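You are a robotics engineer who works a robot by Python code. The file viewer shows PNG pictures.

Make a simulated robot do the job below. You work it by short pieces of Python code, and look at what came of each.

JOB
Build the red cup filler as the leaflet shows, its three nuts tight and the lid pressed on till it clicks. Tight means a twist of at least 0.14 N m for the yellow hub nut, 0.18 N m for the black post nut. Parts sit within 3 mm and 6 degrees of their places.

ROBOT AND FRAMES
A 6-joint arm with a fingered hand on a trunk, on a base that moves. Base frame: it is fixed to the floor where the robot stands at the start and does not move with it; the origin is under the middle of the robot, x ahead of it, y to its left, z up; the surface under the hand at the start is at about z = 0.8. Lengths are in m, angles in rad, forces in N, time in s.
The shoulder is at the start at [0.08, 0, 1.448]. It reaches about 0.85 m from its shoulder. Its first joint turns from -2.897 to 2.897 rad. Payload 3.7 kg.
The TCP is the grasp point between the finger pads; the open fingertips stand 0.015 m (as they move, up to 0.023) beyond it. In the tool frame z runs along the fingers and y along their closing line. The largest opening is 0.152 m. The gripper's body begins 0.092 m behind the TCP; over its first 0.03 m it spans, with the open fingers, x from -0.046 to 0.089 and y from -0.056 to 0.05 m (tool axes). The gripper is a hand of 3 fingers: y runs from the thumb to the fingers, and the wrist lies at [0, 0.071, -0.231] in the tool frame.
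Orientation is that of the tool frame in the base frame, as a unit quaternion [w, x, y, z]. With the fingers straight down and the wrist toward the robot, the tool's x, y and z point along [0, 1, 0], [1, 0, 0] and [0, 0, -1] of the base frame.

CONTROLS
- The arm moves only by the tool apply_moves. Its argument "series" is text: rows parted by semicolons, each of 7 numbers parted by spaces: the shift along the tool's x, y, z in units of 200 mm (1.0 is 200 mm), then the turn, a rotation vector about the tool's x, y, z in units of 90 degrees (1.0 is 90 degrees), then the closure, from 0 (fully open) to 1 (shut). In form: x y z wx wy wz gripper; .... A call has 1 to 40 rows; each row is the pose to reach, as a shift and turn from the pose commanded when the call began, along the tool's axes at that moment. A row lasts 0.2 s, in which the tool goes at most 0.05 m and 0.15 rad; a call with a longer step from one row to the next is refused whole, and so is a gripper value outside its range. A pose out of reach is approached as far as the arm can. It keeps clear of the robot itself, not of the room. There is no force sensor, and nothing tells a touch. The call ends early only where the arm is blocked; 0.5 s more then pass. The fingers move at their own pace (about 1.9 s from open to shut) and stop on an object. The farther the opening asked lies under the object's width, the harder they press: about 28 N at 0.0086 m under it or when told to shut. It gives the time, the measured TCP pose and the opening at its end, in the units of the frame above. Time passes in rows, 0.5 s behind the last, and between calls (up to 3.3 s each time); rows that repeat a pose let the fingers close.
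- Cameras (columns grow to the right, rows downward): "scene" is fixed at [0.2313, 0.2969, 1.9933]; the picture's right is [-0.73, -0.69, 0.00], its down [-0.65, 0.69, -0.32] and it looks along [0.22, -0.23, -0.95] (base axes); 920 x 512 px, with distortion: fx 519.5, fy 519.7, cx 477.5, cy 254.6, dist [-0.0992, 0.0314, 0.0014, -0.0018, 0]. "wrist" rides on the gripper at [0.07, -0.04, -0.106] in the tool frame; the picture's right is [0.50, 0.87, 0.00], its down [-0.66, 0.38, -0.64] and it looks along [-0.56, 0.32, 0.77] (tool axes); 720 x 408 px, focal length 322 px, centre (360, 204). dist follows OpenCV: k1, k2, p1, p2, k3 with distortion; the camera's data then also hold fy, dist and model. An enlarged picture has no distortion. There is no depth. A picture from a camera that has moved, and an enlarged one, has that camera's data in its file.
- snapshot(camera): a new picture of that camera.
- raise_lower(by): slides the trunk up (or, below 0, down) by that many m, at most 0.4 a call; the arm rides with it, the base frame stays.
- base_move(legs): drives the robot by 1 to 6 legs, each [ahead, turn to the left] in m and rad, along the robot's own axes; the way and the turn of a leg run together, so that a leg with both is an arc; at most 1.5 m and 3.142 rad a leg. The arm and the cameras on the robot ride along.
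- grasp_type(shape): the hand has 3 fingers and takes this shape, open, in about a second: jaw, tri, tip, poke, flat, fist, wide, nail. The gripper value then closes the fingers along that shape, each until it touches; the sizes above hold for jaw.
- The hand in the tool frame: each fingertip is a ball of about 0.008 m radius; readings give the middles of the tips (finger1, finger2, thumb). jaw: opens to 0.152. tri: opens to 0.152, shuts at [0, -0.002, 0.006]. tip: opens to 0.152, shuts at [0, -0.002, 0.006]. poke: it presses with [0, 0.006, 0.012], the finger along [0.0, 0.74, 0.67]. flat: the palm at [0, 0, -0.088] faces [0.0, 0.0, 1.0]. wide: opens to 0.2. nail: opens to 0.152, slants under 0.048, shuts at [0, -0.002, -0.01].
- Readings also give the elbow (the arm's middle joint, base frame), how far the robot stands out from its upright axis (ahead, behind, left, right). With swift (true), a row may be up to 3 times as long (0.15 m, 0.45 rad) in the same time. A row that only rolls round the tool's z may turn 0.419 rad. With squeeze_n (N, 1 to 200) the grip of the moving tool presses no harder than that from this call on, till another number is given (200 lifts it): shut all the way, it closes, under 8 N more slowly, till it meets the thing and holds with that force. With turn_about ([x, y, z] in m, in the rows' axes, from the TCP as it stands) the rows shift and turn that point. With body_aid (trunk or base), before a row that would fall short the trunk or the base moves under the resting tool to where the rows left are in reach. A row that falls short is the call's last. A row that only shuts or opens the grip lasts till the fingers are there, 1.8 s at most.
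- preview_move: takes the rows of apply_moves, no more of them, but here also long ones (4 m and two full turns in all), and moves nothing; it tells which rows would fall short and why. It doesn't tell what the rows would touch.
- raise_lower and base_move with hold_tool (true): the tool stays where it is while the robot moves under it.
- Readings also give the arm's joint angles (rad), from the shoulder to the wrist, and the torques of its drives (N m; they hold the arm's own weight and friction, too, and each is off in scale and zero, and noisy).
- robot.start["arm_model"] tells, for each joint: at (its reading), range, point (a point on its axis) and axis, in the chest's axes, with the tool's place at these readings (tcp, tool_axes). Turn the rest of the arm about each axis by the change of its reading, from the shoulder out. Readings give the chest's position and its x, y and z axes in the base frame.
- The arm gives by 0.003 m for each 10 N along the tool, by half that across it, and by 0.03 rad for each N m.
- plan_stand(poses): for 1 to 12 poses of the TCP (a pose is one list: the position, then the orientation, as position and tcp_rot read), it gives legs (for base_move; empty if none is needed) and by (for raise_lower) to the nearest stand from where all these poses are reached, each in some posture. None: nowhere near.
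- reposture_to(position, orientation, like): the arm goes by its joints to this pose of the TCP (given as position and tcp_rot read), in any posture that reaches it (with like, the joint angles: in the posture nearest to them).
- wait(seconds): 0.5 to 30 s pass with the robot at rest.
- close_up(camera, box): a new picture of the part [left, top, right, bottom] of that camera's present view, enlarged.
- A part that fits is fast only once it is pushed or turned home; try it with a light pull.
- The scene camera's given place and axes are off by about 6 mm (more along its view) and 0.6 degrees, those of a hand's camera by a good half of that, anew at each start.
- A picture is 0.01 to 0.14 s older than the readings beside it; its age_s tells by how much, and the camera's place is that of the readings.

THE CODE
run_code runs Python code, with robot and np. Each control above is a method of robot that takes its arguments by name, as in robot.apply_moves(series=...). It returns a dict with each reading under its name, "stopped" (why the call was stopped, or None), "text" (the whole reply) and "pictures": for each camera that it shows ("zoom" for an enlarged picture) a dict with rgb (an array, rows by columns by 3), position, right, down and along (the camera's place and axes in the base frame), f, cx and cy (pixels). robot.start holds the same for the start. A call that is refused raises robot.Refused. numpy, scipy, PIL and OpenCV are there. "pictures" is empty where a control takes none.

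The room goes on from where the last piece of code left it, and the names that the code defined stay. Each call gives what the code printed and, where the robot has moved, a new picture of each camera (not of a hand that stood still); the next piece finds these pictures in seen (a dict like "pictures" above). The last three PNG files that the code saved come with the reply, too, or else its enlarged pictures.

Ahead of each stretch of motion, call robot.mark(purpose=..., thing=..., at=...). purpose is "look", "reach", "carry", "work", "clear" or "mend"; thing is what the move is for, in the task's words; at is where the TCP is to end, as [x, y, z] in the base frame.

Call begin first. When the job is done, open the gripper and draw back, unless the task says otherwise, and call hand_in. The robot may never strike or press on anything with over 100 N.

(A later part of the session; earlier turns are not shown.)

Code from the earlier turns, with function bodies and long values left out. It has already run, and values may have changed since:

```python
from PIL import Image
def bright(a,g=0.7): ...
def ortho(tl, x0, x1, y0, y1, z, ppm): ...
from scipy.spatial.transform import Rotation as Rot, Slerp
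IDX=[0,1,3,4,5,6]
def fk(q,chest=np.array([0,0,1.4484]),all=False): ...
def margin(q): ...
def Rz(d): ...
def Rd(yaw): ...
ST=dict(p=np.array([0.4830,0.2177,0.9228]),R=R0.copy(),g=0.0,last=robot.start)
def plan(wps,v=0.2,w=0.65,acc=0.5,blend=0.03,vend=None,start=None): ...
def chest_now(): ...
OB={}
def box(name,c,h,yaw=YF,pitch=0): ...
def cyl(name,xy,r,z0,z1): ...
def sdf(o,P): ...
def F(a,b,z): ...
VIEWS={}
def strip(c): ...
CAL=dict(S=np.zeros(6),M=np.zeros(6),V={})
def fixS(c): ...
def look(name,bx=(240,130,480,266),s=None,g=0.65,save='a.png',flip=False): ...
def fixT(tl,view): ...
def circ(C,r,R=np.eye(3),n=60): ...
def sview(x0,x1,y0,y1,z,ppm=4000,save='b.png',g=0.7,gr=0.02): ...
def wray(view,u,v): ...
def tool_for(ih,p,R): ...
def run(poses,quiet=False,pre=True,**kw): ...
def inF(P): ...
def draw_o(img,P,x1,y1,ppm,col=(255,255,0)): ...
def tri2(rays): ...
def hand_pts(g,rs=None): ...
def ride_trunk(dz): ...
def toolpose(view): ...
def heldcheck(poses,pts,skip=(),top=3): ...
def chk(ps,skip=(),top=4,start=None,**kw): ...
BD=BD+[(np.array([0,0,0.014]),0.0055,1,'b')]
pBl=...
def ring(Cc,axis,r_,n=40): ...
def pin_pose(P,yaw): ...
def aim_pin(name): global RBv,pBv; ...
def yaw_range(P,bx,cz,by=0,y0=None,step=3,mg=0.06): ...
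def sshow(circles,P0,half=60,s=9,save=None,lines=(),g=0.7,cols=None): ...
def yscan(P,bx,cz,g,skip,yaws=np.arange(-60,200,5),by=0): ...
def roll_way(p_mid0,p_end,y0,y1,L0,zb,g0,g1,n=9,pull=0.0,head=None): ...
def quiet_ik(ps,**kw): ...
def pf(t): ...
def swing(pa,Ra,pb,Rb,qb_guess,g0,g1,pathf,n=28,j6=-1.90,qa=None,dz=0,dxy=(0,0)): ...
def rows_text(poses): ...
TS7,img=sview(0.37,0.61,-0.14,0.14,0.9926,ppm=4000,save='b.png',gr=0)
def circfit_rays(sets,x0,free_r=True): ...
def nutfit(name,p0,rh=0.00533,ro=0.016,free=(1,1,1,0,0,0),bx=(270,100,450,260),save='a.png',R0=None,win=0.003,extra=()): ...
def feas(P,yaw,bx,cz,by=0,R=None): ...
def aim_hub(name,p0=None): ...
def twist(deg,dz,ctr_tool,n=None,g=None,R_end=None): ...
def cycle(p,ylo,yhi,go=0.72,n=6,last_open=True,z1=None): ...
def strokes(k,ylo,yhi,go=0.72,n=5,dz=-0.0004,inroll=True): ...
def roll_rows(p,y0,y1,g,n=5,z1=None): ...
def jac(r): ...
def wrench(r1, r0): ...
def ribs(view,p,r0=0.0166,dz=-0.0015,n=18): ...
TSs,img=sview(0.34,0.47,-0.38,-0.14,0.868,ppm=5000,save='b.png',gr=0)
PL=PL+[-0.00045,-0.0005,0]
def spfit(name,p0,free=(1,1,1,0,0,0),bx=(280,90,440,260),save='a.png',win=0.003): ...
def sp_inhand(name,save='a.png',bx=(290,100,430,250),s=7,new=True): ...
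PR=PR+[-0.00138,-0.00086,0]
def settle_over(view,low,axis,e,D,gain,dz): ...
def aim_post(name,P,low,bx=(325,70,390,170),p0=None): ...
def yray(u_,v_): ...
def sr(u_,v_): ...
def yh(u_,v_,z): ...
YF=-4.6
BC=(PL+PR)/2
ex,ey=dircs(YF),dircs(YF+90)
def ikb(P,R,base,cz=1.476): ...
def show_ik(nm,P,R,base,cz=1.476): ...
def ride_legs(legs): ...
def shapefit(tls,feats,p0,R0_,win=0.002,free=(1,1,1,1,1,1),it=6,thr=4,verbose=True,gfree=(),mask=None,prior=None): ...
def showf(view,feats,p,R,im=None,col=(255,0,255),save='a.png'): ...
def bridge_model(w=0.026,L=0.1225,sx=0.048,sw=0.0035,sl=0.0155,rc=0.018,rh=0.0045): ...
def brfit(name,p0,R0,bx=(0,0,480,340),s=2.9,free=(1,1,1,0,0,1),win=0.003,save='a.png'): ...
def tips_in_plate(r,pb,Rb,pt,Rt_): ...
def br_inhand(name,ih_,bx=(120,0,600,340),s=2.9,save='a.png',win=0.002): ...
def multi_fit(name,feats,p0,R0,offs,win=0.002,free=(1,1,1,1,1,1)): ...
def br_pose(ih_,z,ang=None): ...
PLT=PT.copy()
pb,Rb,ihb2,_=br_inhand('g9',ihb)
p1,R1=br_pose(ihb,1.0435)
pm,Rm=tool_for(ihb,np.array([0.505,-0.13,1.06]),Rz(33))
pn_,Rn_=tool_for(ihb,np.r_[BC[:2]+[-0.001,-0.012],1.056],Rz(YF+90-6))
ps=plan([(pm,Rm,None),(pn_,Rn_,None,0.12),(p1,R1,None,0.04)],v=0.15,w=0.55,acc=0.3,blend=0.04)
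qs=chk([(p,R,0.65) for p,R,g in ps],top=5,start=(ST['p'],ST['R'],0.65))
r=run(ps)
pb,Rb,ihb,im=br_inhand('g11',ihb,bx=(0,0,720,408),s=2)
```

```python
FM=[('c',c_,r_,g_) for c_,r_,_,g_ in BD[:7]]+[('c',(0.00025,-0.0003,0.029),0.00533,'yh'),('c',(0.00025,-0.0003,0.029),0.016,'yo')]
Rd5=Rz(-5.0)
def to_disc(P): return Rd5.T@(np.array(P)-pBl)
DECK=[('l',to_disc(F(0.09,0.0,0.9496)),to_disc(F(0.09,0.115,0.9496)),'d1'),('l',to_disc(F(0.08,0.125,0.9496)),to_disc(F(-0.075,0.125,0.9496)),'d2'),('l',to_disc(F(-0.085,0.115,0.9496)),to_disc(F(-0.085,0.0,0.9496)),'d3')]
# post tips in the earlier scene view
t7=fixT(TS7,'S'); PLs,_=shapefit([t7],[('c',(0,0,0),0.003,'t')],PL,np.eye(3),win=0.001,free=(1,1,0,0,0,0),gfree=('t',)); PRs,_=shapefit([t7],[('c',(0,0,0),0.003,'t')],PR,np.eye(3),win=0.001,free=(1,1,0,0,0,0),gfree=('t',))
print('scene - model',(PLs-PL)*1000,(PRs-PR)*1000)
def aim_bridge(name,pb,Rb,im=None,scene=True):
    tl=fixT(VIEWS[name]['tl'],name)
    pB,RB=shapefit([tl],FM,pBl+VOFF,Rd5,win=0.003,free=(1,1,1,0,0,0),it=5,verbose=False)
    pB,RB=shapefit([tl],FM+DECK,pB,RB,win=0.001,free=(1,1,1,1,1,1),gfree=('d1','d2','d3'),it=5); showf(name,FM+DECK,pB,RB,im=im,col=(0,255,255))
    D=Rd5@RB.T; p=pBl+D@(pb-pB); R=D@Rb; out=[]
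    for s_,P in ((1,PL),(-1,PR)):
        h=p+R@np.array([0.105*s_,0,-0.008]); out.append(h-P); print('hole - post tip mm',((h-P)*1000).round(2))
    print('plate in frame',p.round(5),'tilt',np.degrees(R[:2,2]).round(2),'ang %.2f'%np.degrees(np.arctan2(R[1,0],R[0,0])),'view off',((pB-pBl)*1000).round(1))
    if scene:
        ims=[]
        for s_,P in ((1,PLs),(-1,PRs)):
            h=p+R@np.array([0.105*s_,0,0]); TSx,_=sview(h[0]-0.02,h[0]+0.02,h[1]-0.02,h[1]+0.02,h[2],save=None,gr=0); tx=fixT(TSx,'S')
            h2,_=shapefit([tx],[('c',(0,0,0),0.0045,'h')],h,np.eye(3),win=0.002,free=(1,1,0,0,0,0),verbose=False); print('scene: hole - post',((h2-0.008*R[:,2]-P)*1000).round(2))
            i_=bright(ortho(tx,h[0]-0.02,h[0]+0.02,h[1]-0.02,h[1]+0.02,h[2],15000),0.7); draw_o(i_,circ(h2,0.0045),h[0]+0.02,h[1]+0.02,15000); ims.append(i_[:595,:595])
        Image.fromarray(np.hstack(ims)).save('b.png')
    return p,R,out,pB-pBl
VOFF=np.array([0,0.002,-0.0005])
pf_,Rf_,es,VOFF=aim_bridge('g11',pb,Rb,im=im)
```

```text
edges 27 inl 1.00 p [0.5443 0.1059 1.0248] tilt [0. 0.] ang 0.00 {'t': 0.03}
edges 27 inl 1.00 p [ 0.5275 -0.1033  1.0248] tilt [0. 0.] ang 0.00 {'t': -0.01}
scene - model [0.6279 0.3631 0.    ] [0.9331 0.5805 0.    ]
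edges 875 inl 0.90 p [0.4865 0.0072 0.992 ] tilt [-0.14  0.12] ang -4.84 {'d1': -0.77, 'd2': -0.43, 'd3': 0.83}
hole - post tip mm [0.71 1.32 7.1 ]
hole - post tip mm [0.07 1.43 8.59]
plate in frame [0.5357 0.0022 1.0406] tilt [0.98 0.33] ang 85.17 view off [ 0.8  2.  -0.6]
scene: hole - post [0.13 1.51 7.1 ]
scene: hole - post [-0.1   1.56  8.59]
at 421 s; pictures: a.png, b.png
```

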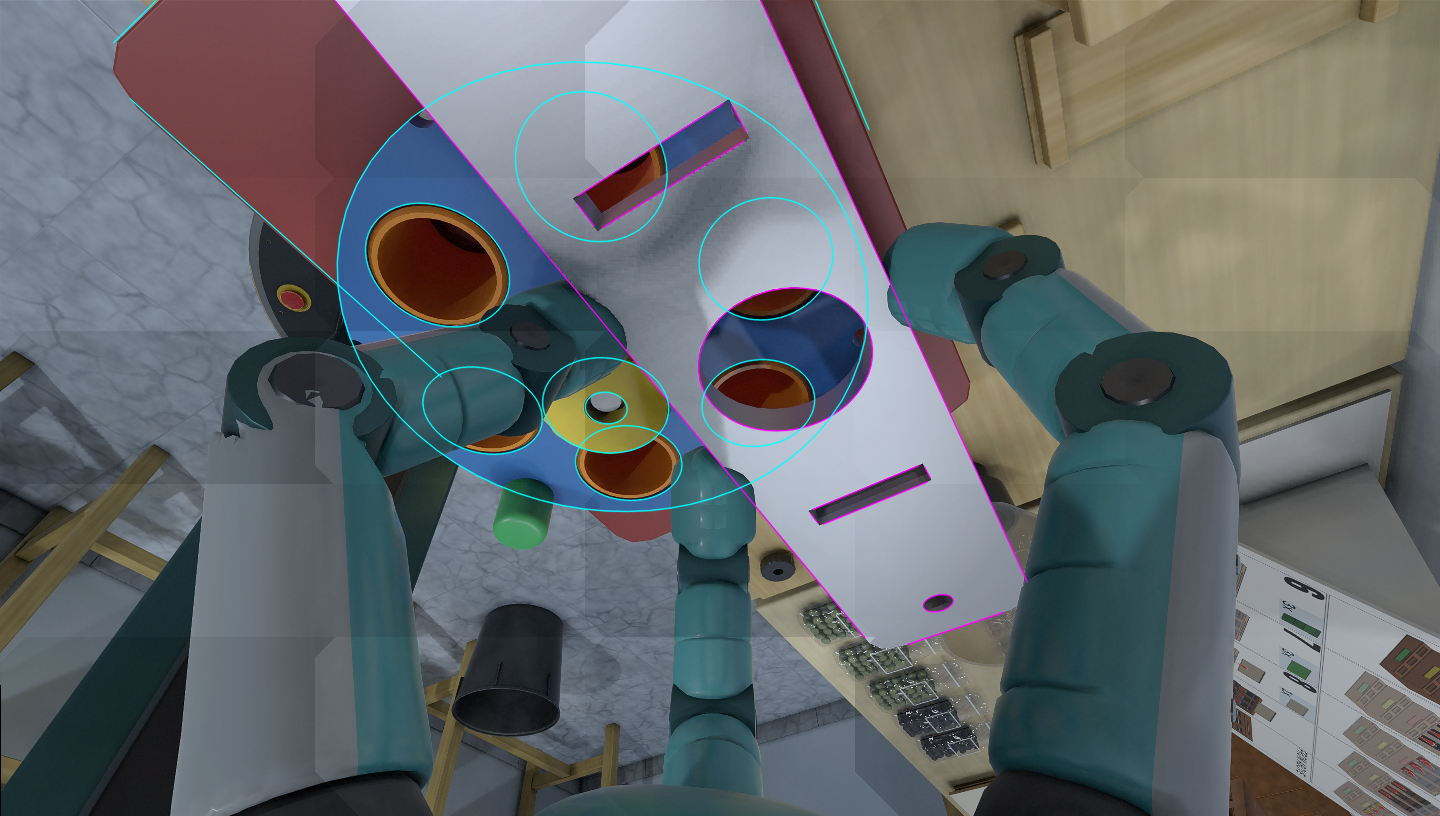

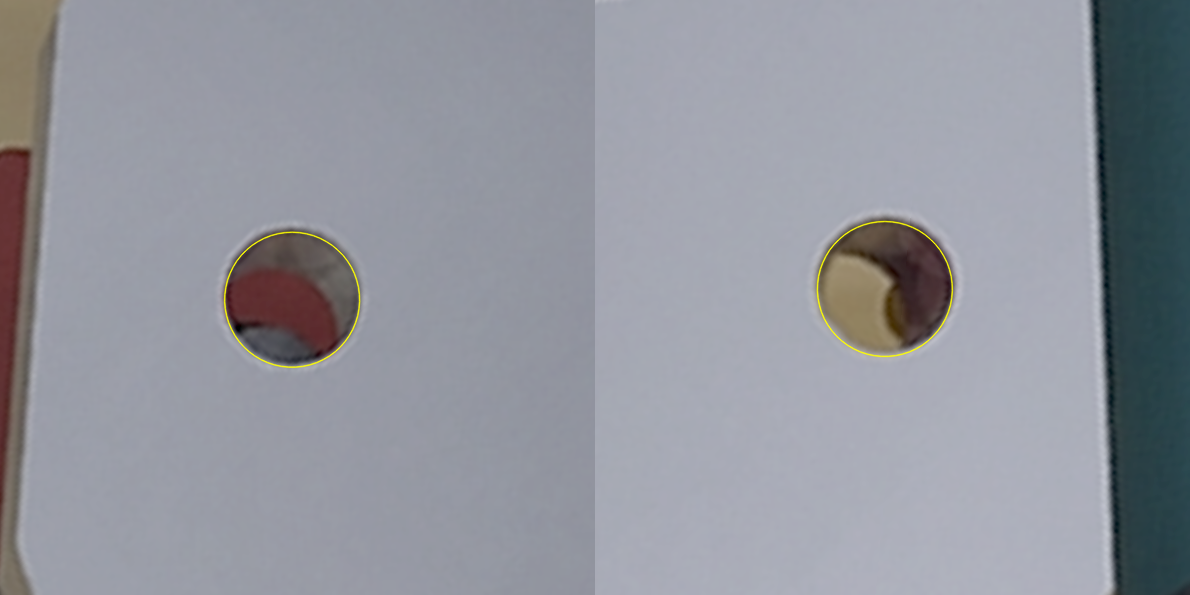

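```python
def fix_bridge(view,pb,pf_,Rf_,es,gain,dz,yawgain=0.6):
    pt,Rt_=toolpose(view); c_=ST['p']+(pb-0.008*Rf_[:,2]-pt)
    e=(es[0]+es[1])/2; yaw=-np.cross(ey*0.21,es[0]-es[1])[2]/0.21**2
    D=Rot.from_rotvec(np.cross(Rf_[:,2],[0,0,1])+[0,0,yaw*yawgain]).as_matrix()
    return c_+np.r_[-gain*e[:2],dz]+D@(ST['p']-c_),D@ST['R']
es2=[es[0]-[0.0003,0,0],es[1]]
p1,R1=fix_bridge('g11',pb,pf_,Rf_,es2,0.8,-0.0045)
r=run(plan([(p1,R1,None)],v=0.015)); print(r['fingertips'],r['joint torques'])
pb,Rb,ihb,im=br_inhand('g12',ihb,bx=(0,0,720,408),s=2,save=None)
pf_,Rf_,es,VOFF=aim_bridge('g12',pb,Rb,im=im)
pt,Rt_=toolpose('g12'); print([np.round(inF(pt-VOFF+Rt_@np.array(t_)),1) for t_ in r['fingertips']])
```

```text
t 421.3 pos [0.5198 0.0049 1.0384] err mm [ 2.2  3.1 -1. ] rot err deg [-0.33  0.73 -0.06] w 0.0603 stopped None
[[0.0418, 0.0232, 0.0068], [-0.0238, 0.0133, 0.0029], [-0.0005, -0.0286, 0.0031]] [-1.21, 22.46, 1.03, 3.53, 0.23, 0.02, 0.14]
g12 mount [ 0.069  -0.0399 -0.1033]
edges 720 inl 0.99 p [0.5362 0.0015 1.0359] tilt [-0.09  0.1 ] ang 85.27 {}
in tool [14.74  9.28  1.54] change [-0.  0. -0.] [-0. -0. -0.]
edges 876 inl 0.92 p [0.4862 0.0052 0.9919] tilt [-0.33  0.27] ang -4.75 {'d1': -0.82, 'd2': -0.15, 'd3': 1.08}
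hole - post tip mm [1.37 0.06 3.83]
hole - post tip mm [0.17 0.22 3.28]
plate in frame [0.5359 0.0009 1.0364] tilt [ 0.24 -0.17] ang 85.02 view off [ 0.5  0.1 -0.7]
scene: hole - post [0.9  0.18 3.83]
scene: hole - post [ 0.56 -0.06  3.28]
[array([80.4,  1.1, 83.4]), array([ 18.4, -22.8,  84.5]), array([17.9, 25.1, 83.2])]
at 421 s; pictures: scene, wrist, a.png, b.png
```

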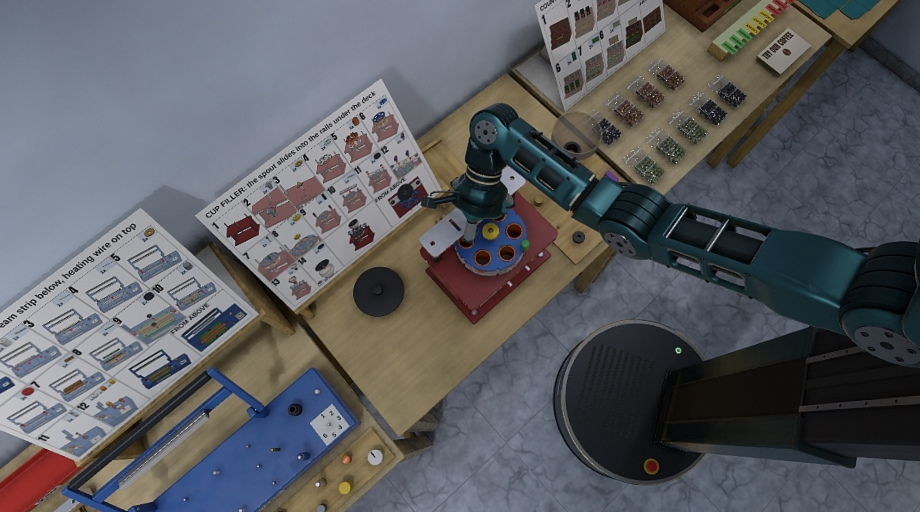

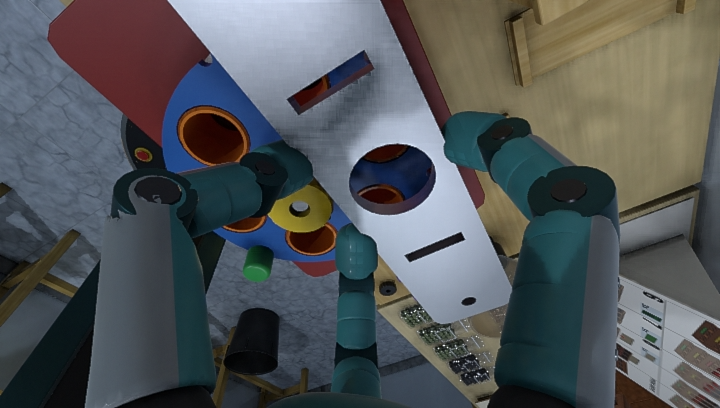

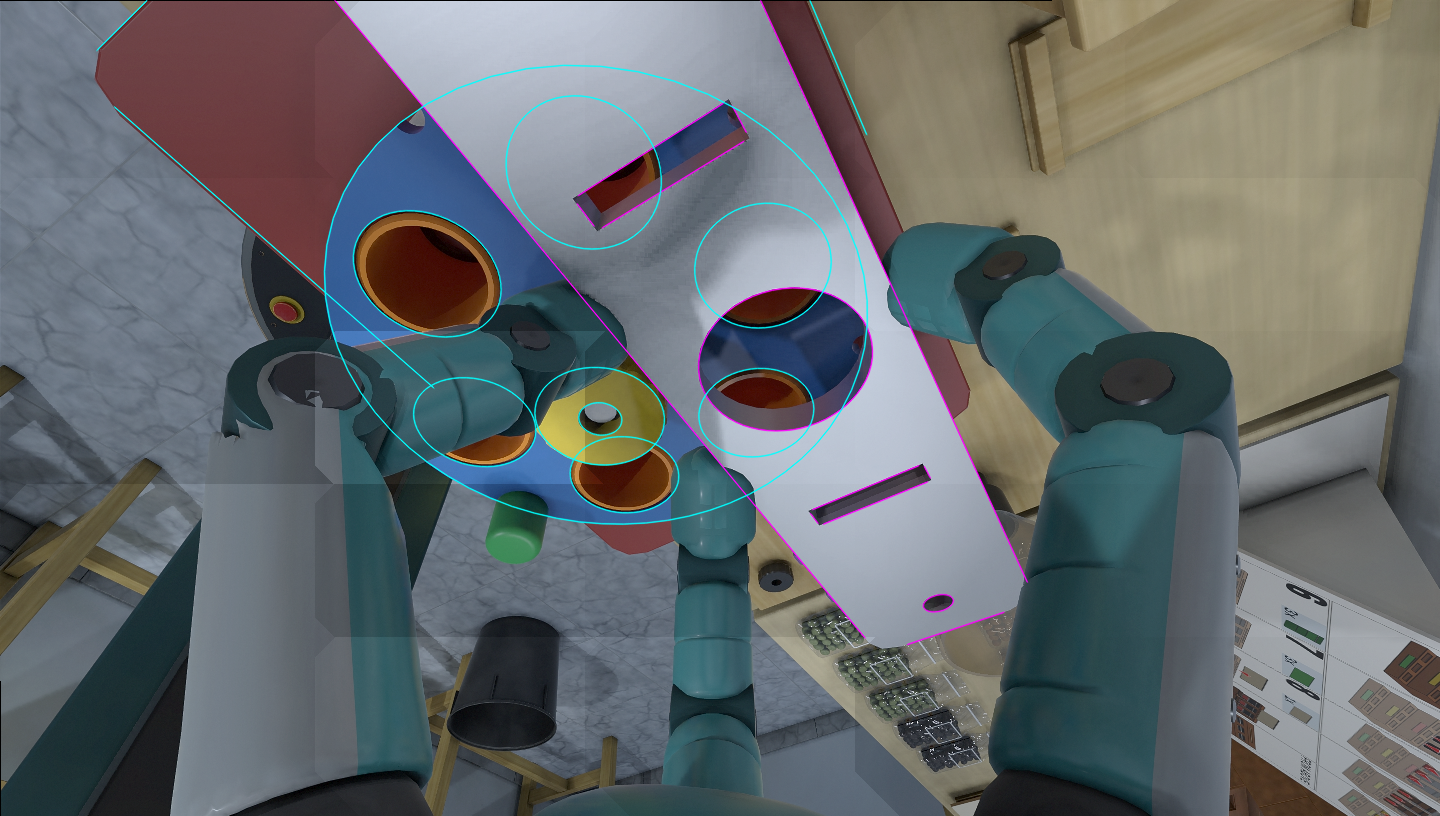

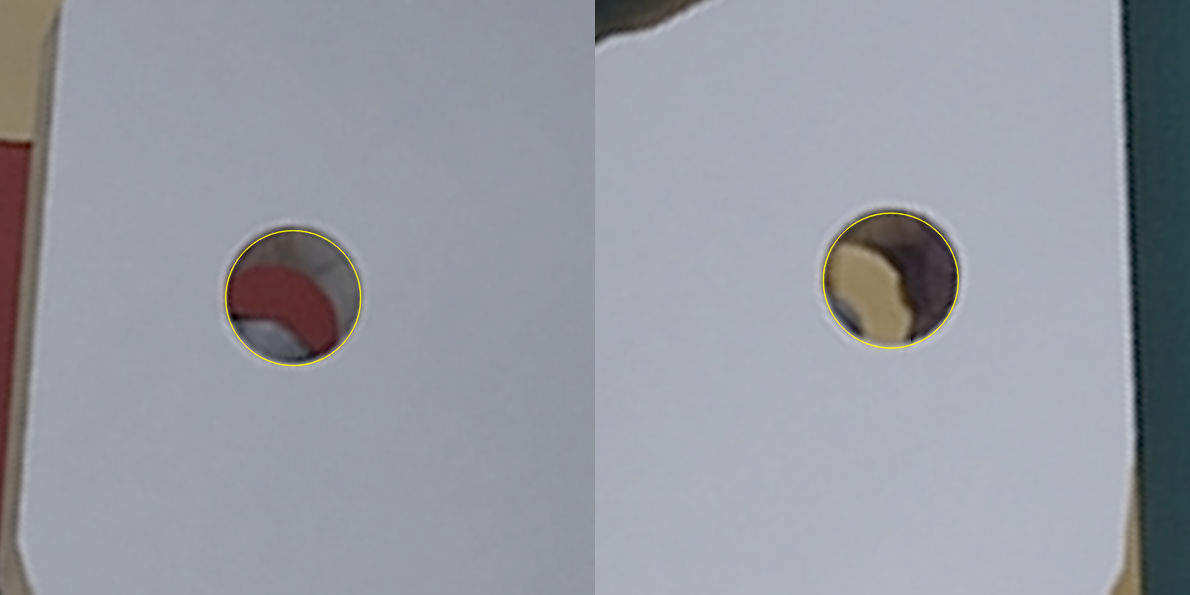

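```python
p1=ST['p']+[-0.0006,-0.0001,-0.0012]
r=run(plan([(p1,None,None),(p1+[0,0,-0.0068],None,None)],v=0.012,blend=0.0005)); print(r['fingertips'],r['joint torques'])
pb,Rb,ihb,im=br_inhand('g13',ihb,bx=(0,0,720,408),s=2,save=None)
pf_,Rf_,es,VOFF=aim_bridge('g13',pb,Rb,im=im)
```

```text
t 422.6 pos [0.5188 0.0026 1.0293] err mm [ 1.8  0.9 -2.1] rot err deg [-0.39  0.48 -0.06] w 0.0603 stopped None
[[0.0418, 0.0232, 0.0068], [-0.0238, 0.0133, 0.0029], [-0.0005, -0.0286, 0.0031]] [-0.8, 21.5, 1.07, 3.21, 0.33, -0.09, 0.03]
g13 mount [ 0.0695 -0.0406 -0.105 ]
edges 718 inl 0.99 p [0.5349 0.0003 1.0286] tilt [-0.02  0.21] ang 85.27 {}
in tool [14.78  9.27  1.55] change [ 0.04 -0.    0.01] [0.11 0.15 0.04]
edges 908 inl 0.91 p [0.4858 0.0054 0.9921] tilt [-0.41  0.16] ang -4.85 {'d1': -0.84, 'd2': -0.22, 'd3': 1.0}
hole - post tip mm [ 0.34 -1.1  -4.24]
hole - post tip mm [-0.49 -0.98 -3.93]
plate in frame [ 0.5351 -0.0002  1.0287] tilt [0.39 0.05] ang 85.12 view off [ 0.   0.2 -0.5]
scene: hole - post [-0.58 -0.63 -4.24]
scene: hole - post [-0.48 -0.78 -3.93]
at 423 s; pictures: scene, wrist, a.png, b.png
```

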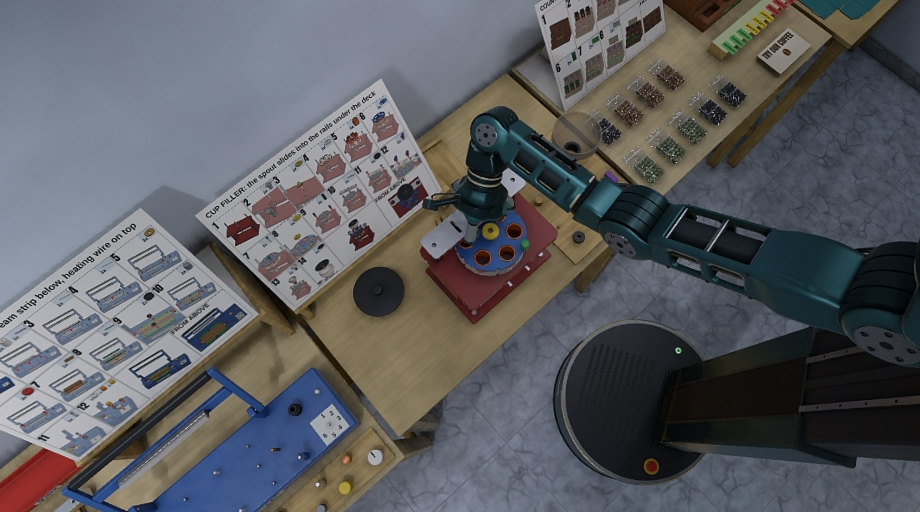

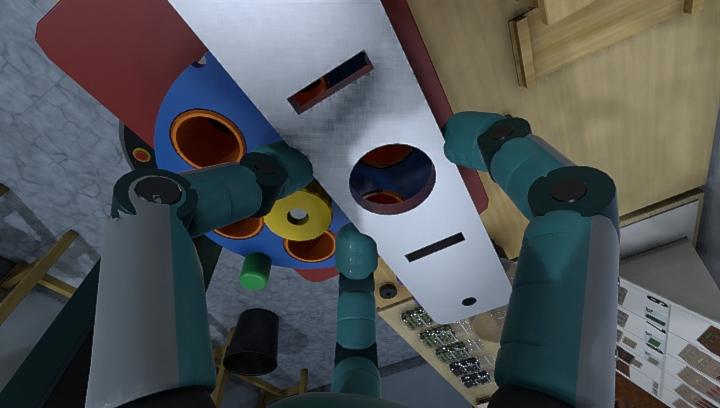

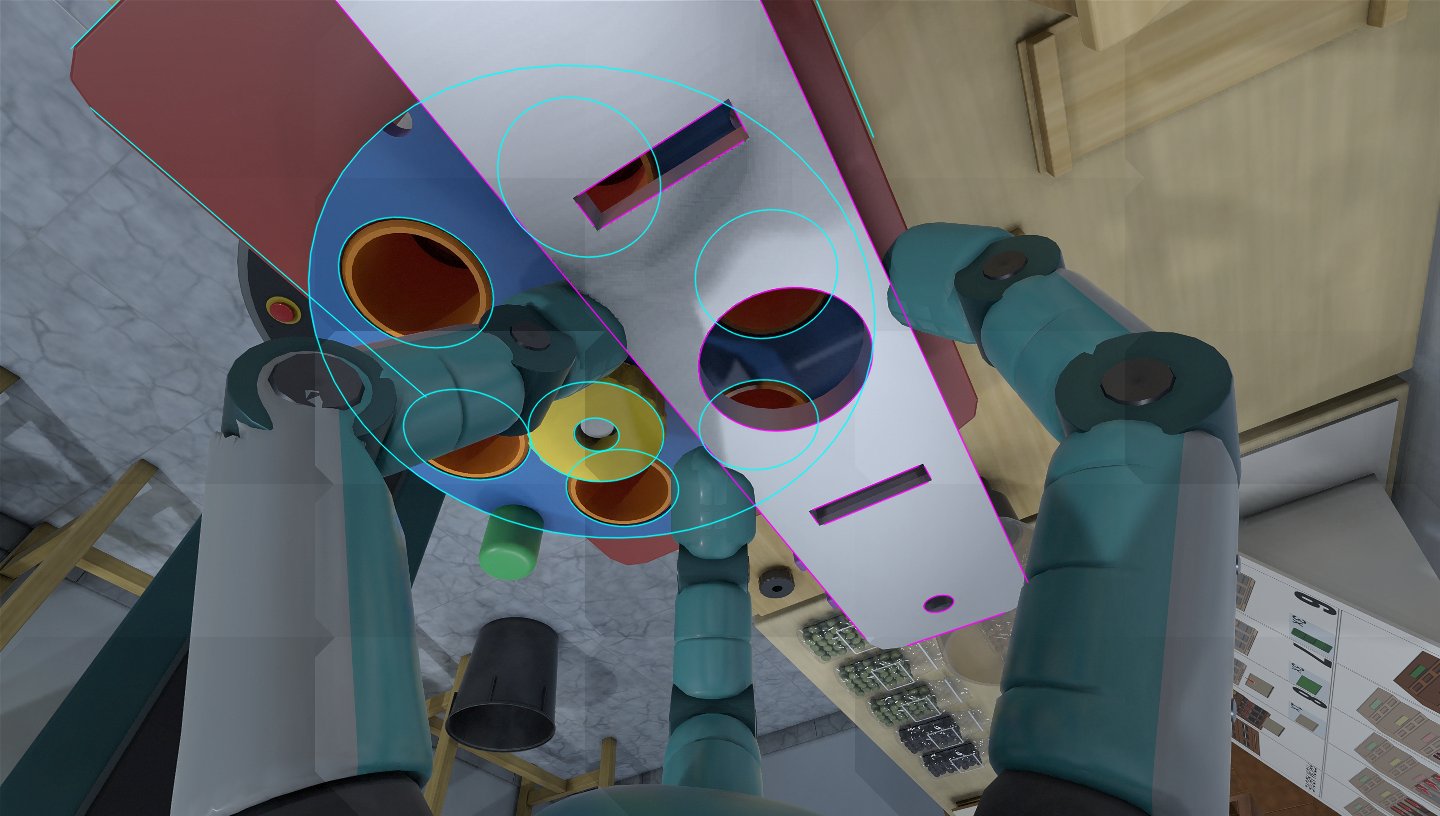

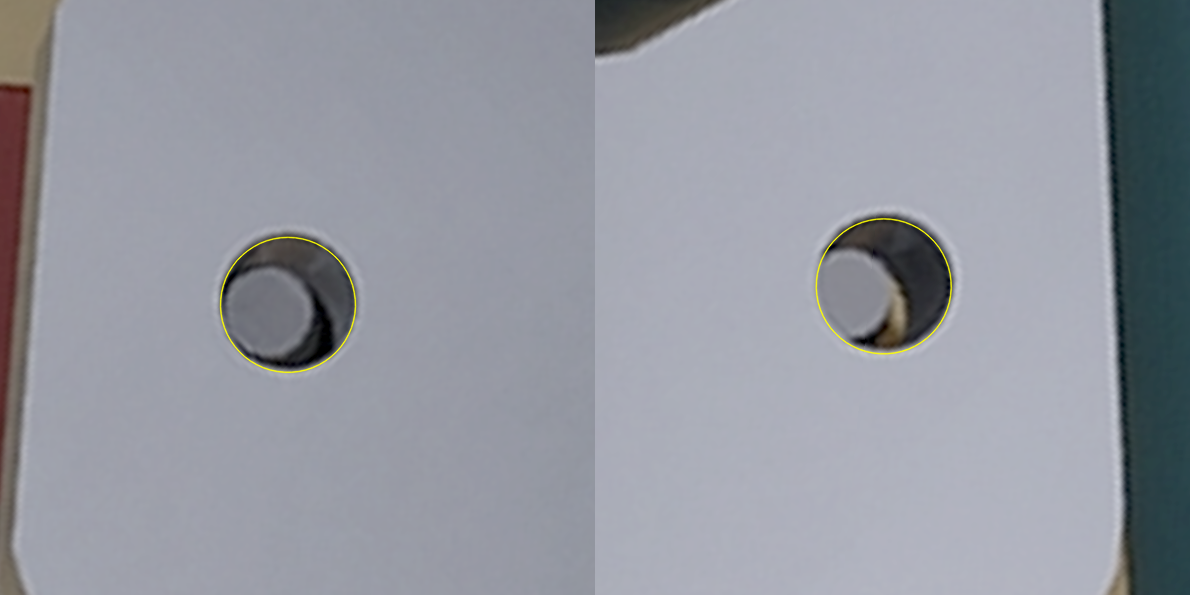

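```python
p1=ST['p']+[0.0003,0.0007,-0.003]
r=run(plan([(p1,None,None),(p1+[0,0,-0.0108],None,None)],v=0.018,blend=0.001)); print(r['fingertips'],r['joint torques'])
pb,Rb,ihb,im=br_inhand('g14',ihb,bx=(0,0,720,408),s=2,save=None)
pf_,Rf_,es,VOFF=aim_bridge('g14',pb,Rb,im=im,scene=False)
if pf_[2]<1.0166:
    robot.mark(purpose='clear',thing='grey bridge plate',at=[0.518,0.003,1.06])
    r=run([(ST['p'].copy(),ST['R'].copy(),0.37)]); print(r['fingertips'])
    pb,Rb,ihb,im=br_inhand('g15',ihb,bx=(0,0,720,408),s=2,save=None,win=0.003)
    pf_,Rf_,es,VOFF=aim_bridge('g15',pb,Rb,im=im)
```

```text
t 423.8 pos [0.5196 0.0032 1.0144] err mm [ 2.3  0.8 -3.2] rot err deg [-0.11  0.31 -0.05] w 0.0604 stopped None
[[0.0418, 0.0232, 0.0068], [-0.0238, 0.0133, 0.0029], [0.0, -0.0281, 0.0029]] [-1.36, 20.94, 1.07, 3.03, 0.24, -0.11, 0.09]
g14 mount [ 0.0681 -0.0414 -0.1058]
edges 715 inl 0.98 p [0.5342 0.0009 1.0146] tilt [-0.09  0.06] ang 85.27 {}
in tool [14.86  9.3   1.35] change [ 0.08  0.03 -0.2 ] [ 0.15  0.07 -0.02]
edges 965 inl 0.89 p [0.4842 0.0057 0.992 ] tilt [-0.22  0.22] ang -4.93 {'d1': -0.7, 'd2': -0.32, 'd3': 0.91}
hole - post tip mm [  0.94  -0.63 -17.57]
hole - post tip mm [  0.4   -0.54 -18.11]
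plate in frame [0.5358 0.0002 1.015 ] tilt [ 0.13 -0.16] ang 85.20 view off [-1.5  0.6 -0.5]
t 424.8 pos [0.5193 0.0029 1.0145] err mm [ 2.   0.5 -3.1] rot err deg [-0.11  0.31 -0.05] w 0.0972 stopped None
[[0.0485, 0.0285, 0.0065], [-0.0496, 0.0281, 0.0056], [-0.0001, -0.0566, 0.0062]]
g15 mount [ 0.0699 -0.0411 -0.1045]
edges 734 inl 0.99 p [0.5348 0.0014 1.0144] tilt [ 0.07 -0.05] ang 85.34 {}
in tool [14.15  8.77  0.25] change [-0.71 -0.53 -1.1 ] [0.18 0.02 0.05]
edges 1040 inl 0.91 p [0.486  0.0063 0.992 ] tilt [-0.26  0.08] ang -4.82 {'d1': -0.76, 'd2': -0.37, 'd3': 0.73}
hole - post tip mm [ -0.13  -0.72 -17.8 ]
hole - post tip mm [ -0.83  -0.61 -18.19]
plate in frame [0.5347 0.0001 1.0148] tilt [ 0.33 -0.14] ang 85.16 view off [ 0.2  1.1 -0.6]
scene: hole - post [ -0.86  -0.39 -17.8 ]
scene: hole - post [ -0.71  -0.42 -18.19]
at 425 s; pictures: scene, wrist, a.png, b.png
```

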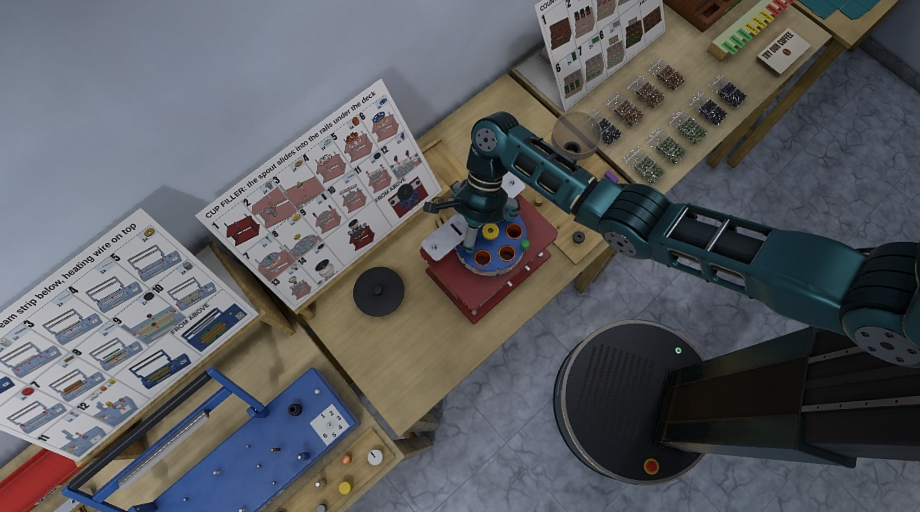

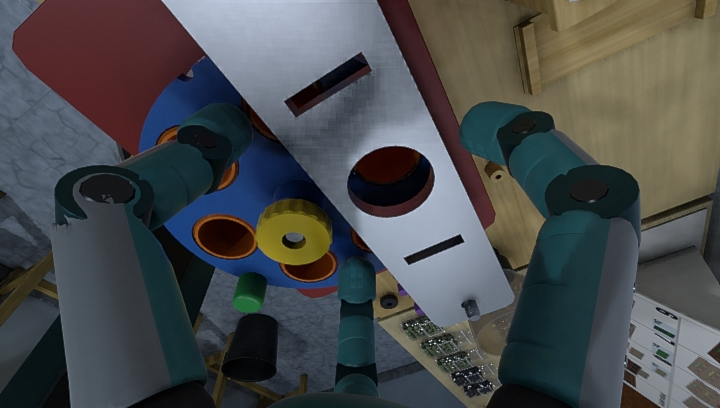

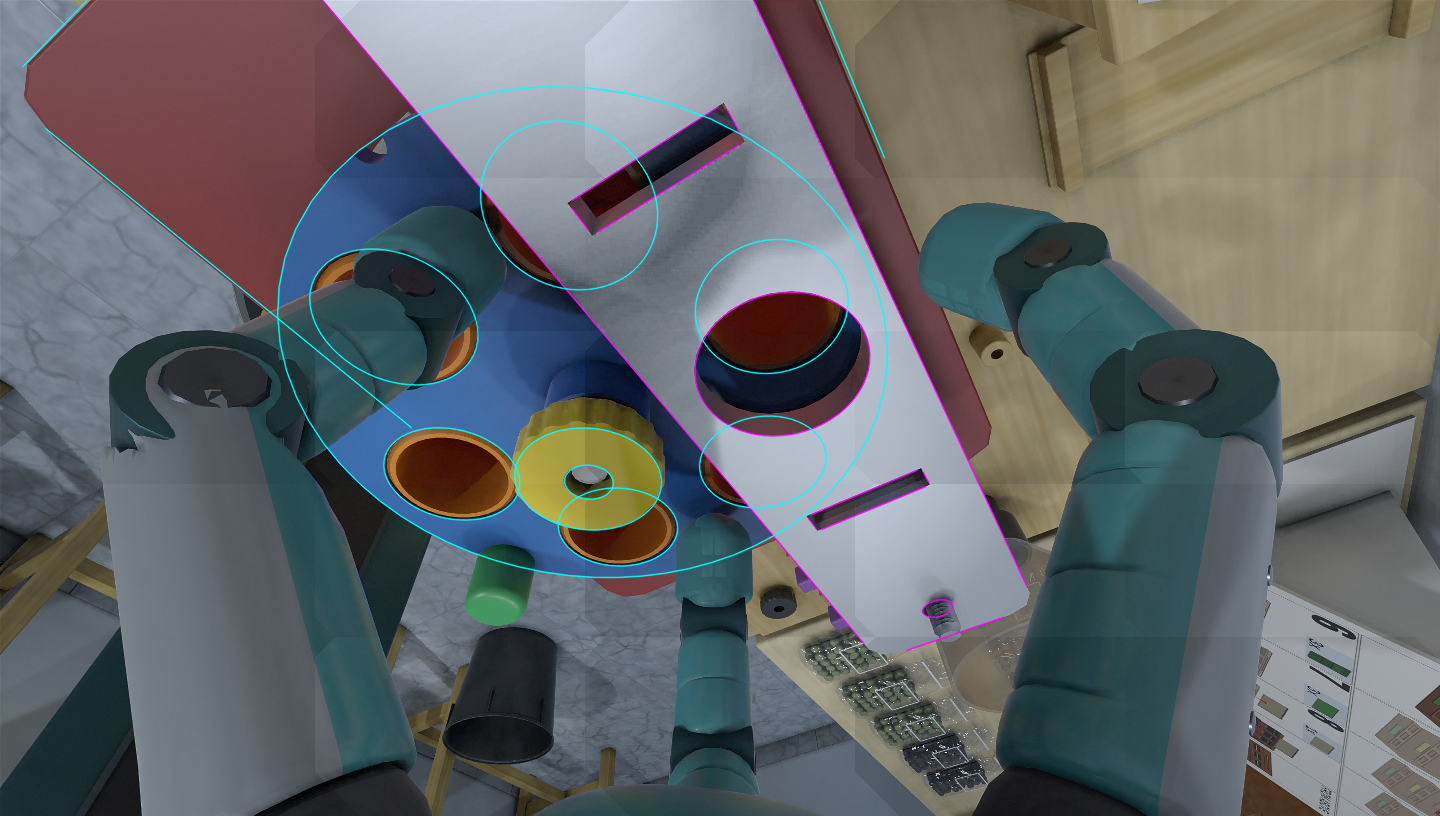

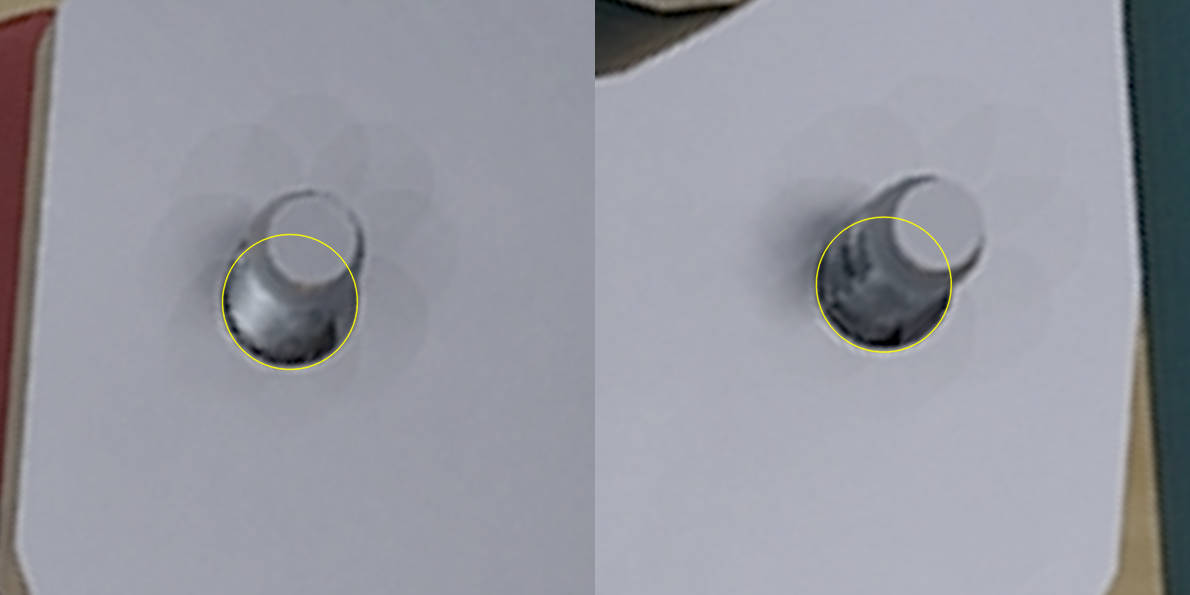

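```python
BP=np.r_[BC[:2],1.0148]; OB['bridgeP']=('b',BP-[0,0,0.004],np.array([0.122,0.026,0.004]),Rz(YF+90))
for k_ in ('bstick','bstick2'): OB[k_]=(OB[k_][0],OB[k_][1]-0.01*ey,OB[k_][2],OB[k_][3])
TSn,img=sview(0.33,0.46,-0.40,-0.15,0.824,ppm=5500,save='b.png',gr=0); tS=fixT(TSn,'S')
BN=[('c',(0,0,0),0.0043,'h'),('c',(0,0,0),0.015,'o')]
t5=fixT(VIEWS['y5']['tl'],'y5'); t10=fixT(VIEWS['g10']['tl'],'g10')
n2,_=shapefit([tS,t5,t10],BN,(0.36,-0.3355,0.824),np.eye(3),win=0.002,free=(1,1,1,0,0,0),gfree=('h','o'))
n1,_=shapefit([tS],BN,(0.374,-0.187,n2[2]),np.eye(3),win=0.002,free=(1,1,0,0,0,0),gfree=('h','o'))
def rect(a,b,z=0,g='r',m=0.002): return [('l',(-a+m,-b,z),(a-m,-b,z),g+'y'),('l',(a-m,b,z),(-a+m,b,z),g+'y'),('l',(a,-b+m,z),(a,b-m,z),g+'x'),('l',(-a,b-m,z),(-a,-b+m,z),g+'x')]
# brush 1 top corners: y5 against the scene
cSs=fixS(strip(TSs[0]))
def sr2(u_,v_):
    P_=np.array([0.47-v_/5000,-0.14-u_/5000,0.868]); d_=P_-cSs['position']; return cSs,d_/np.linalg.norm(d_)
for nm,a_,b_ in (('b1 near right',(811,386),(741,366)),('b1 near left',(749,398),(678,363)),('b1 far right',(799,222),(754,197)),('b2 near right',(1118,321),(1033,391)),('b2 near left',(1052,334),(970,388)),('b2 far right',(1131,146),(1046,219)),('h1 far left top',(695,178),(615,197)),('h2 near left bottom',(998,302),(863,425))):
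    P_,e=tri2([wray('y5',*a_),sr2(*b_)]); print(nm,P_.round(4),np.round(inF(P_),1),e.round(1))
Image.fromarray(bright(VIEWS['s0']['c']['rgb'][0:160,380:700].repeat(4,0).repeat(4,1),0.5)).save('a.png')
```

```text
edges 331 inl 0.82 p [ 0.3602 -0.335   0.8249] tilt [0. 0.] ang 0.00 {'h': 0.01, 'o': -1.09}
edges 174 inl 0.91 p [ 0.3734 -0.1861  0.8249] tilt [0. 0.] ang 0.00 {'h': -0.02, 'o': -1.0}
b1 near right [ 0.4    -0.3     0.8452] [ -61.8 -311.3 -104.4] [0. 0.]
b1 near left [ 0.4008 -0.2876  0.8443] [ -62.  -298.8 -105.3] [0. 0.]
b1 far right [ 0.4344 -0.3029  0.8452] [ -27.3 -311.4 -104.4] [0.2 0.2]
b2 near right [ 0.3949 -0.3599  0.845 ] [ -62.2 -371.3 -104.6] [0.1 0.1]
b2 near left [ 0.3957 -0.3476  0.844 ] [ -62.4 -359.  -105.6] [0.2 0.2]
b2 far right [ 0.4298 -0.3618  0.8463] [ -27.2 -370.5 -103.4] [0.1 0.1]
h1 far left top [ 0.4389 -0.2874  0.8192] [ -24.1 -295.7 -130.4] [0.2 0.2]
h2 near left bottom [ 0.3913 -0.3436  0.8151] [ -67.1 -355.4 -134.5] [2.2 2.2]
at 425 s; pictures: b.png, a.png
```

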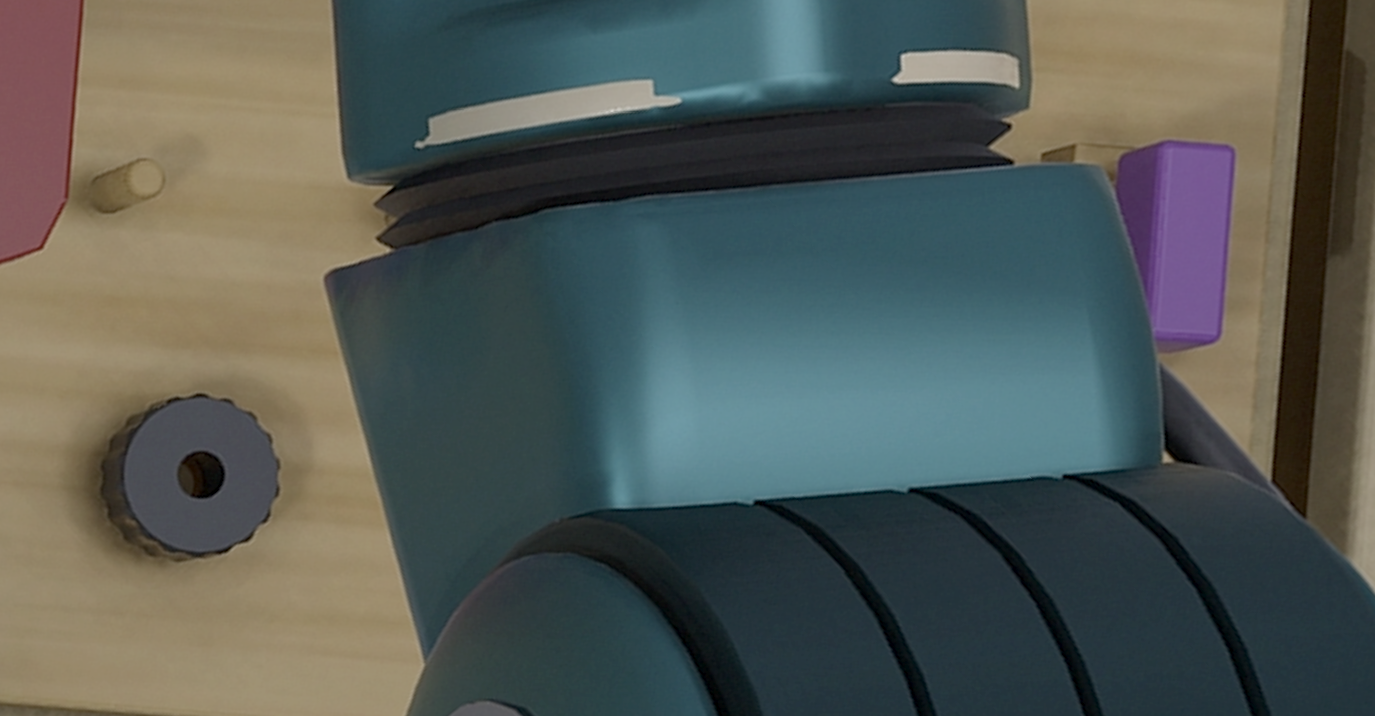

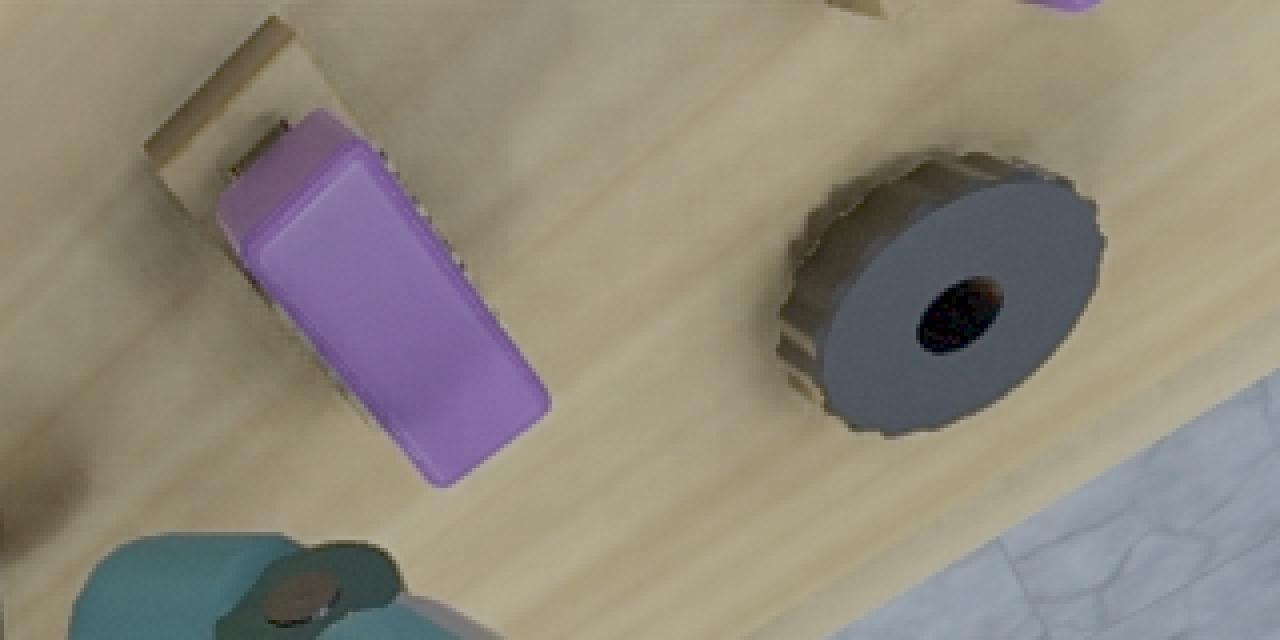

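```python
B1=F(-0.0447,-0.305,0.8455); B2=F(-0.0447,-0.365,0.8455)
for nm,B_ in (('1',B1),('2',B2)):
    box('br'+nm,B_-[0,0,0.018],(0.018,0.007,0.018),yaw=YF); box('bh'+nm,B_-[0,0,0.0315],(0.0215,0.0095,0.0055),yaw=YF)
cyl('bn1',n1[:2],0.015,0.809,0.825); cyl('bn2',n2[:2],0.015,0.809,0.825)
def base_now():
    c,Rc=chest_now(); return (c[0],c[1],np.degrees(np.arctan2(Rc[1,0],Rc[0,0])))
def yscan(P,base,cz,g,skip,yaws):
    out=[]
    for y in yaws:
        q,e=ikb(P,Rd(y),base,cz)
        if e>5e-4 or margin(q)<0.05 or q[3]<0.3 or q[1]<-0.28: continue
        _,_,J,_=fk(q,np.zeros(3),True); J=J@Rz(base[2]).T+[base[0],base[1],cz]; A_=np.array([J[2]+(J[4]-J[2])*t for t in np.linspace(0,0.85,8)])
        pts,rad,nm=hand_pts(g); PP=np.r_[pts@Rd(y).T+P,A_]; rr=np.r_[rad,[0.055]*8]; nm=nm+['forearm']*8
        w=min((lambda d:(d.min(),n+':'+nm[d.argmin()]))(sdf(o_,PP)-rr) for n,o_ in OB.items() if n not in skip)
        out.append('%d %.0f %s'%(y,w[0]*1000,w[1]))
    print(' | '.join(out))
def yrange(P,base,cz,y0=230):
    ok=[y for y in range(170,330,2) if (lambda q,e: e<5e-4 and margin(q)>0.07 and q[3]>0.45 and q[6]>0)(*ikb(P,Rd(y),base,cz))]
    return (min(ok),max(ok),len(ok)*2) if ok else None
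bs=base_now(); print(bs)
yscan(np.r_[n2[:2],0.827],bs,1.477,0.72,('bn2','tray','table'),range(160,260,6))
yscan(np.r_[n1[:2],0.827],bs,1.477,0.72,('bn1','tray','table'),range(170,290,8))
for z in (1.032,1.04,1.05): print('R',z,yrange(np.r_[PR[:2],z],bs,1.477))
for L_ in (0,0.04,0.05,0.06,0.07):
    b_=(bs[0]+L_*np.cos(np.radians(bs[2])),bs[1]+L_*np.sin(np.radians(bs[2])),bs[2]); print('L',L_,[yrange(np.r_[PL[:2],z],b_,1.477) for z in (1.032,1.045)])
```

```text
(np.float64(-0.0752), np.float64(-0.1334), np.float64(24.53784178211893))
160 -12 br2:f2.1 | 166 -8 br2:f2.1 | 172 -4 br2:f2.1 | 178 -0 br2:f2.1 | 184 3 bh2:f2.0 | 190 6 bh2:f2.0 | 196 9 bh2:f2.0 | 202 8 br1:f2.1 | 208 5 br1:f2.1 | 214 1 br1:f2.1 | 220 -0 br1:f2.1 | 226 -0 br1:f2.1 | 232 2 br1:f2.1
178 11 peg1:f2.0 | 186 9 peg1:f2.0 | 194 9 peg1:f2.0 | 202 10 peg1:f2.0 | 210 13 peg1:f2.0 | 218 16 peg1:f2.0 | 226 20 peg1:f2.0 | 234 20 peg2:f0.1 | 242 16 peg2:f0.1 | 250 13 peg2:f0.1 | 258 12 peg2:f0.1 | 266 11 deck:cam | 274 1 deck:cam | 282 -9 deck:cam
R 1.032 (192, 296, 106)
R 1.04 (192, 298, 108)
R 1.05 (192, 302, 112)
L 0 [(212, 270, 60), (212, 274, 64)]
L 0.04 [(212, 302, 92), (212, 306, 96)]
L 0.05 [(212, 312, 102), (212, 316, 106)]
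L 0.06 [(212, 322, 112), (212, 312, 102)]
L 0.07 [(212, 310, 100), (212, 304, 94)]
at 425 s; pictures: none, as the robot has not moved
```

```python
Pn=np.r_[n2[:2]+[-0.0015,0],0.85]
ps=plan([(ST['p']+[0,0,0.042],None,0.37,0.1),(np.array([0.445,-0.14,1.062]),Rd(250),0.55),(np.array([0.365,-0.31,0.97]),Rd(205),0.70),(Pn+[0,0,0.03],Rd(198),0.71),(Pn,None,0.71,0.08)],v=0.22,blend=0.04)
chk(ps,top=6)
robot.mark(purpose='reach',thing='black post nut',at=[float(n2[0]),float(n2[1]),0.827])
r=run(ps)
BN=[('c',(0,0,0),0.0043,'h'),('c',(0,0,0),0.014,'o')]
def bnfit(name,p0,free=(1,1,1,0,0,0),bx=(280,70,440,250),save='a.png',win=0.003,s=6,gfree=(),new=True):
    if new: look(name,bx,s=s,save=None,g=0.5)
    CAL['V'][name]=np.zeros(6); tl=fixT(VIEWS[name]['tl'],name); pt,Rt_=toolpose(name)
    if len(p0)==1: p0=pt+Rt_@p0[0]
    p,_=shapefit([tl],BN[:1],p0,np.eye(3),win=win,free=(1,1,0,0,0,0),it=4,thr=3,verbose=False)
    p,R=shapefit([tl],BN,p,np.eye(3),win=0.0007,free=free,it=5,thr=3,gfree=gfree)
    im=showf(name,BN,p,R,save=save)
    print('nut - tcp',((p-pt)*1000).round(2),'in tool',(Rt_.T@(p-pt)*1000).round(2),'tool lean',np.degrees(-Rt_[:2,2]).round(2))
    return p,R,pt,Rt_
pn,Rn,pt,Rt_=bnfit('n0',n2,gfree=('h',))
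```

```text
rows 63 ik err 0.0000 margin 0.06 end q [ 1.15  0.32  1.07  0.67 -1.09  1.88] max dq 0.05
clear: bridgeP 5mm(f0.0,row 0), wdisc 13mm(f2.0,row 0), br2 13mm(f2.0,row 62), bn2 15mm(f2.0,row 62), br1 17mm(f2.0,row 62), ynut 22mm(f2.0,row 0)
t 429.4 pos [ 0.3605 -0.3333  0.8495] err mm [ 1.8  1.7 -0.5] rot err deg [0.15 0.6  0.14] w 0.0439 stopped None
n0 mount [ 0.0686 -0.0389 -0.1035]
edges 165 inl 0.99 p [ 0.3584 -0.3341  0.8222] tilt [0. 0.] ang 0.00 {'h': 0.06}
nut - tcp [ -0.26  -2.11 -25.5 ] in tool [ 2.07  0.72 25.5 ] tool lean [ 0.49 -0.18]
at 429 s; pictures: scene, wrist, a.png
```

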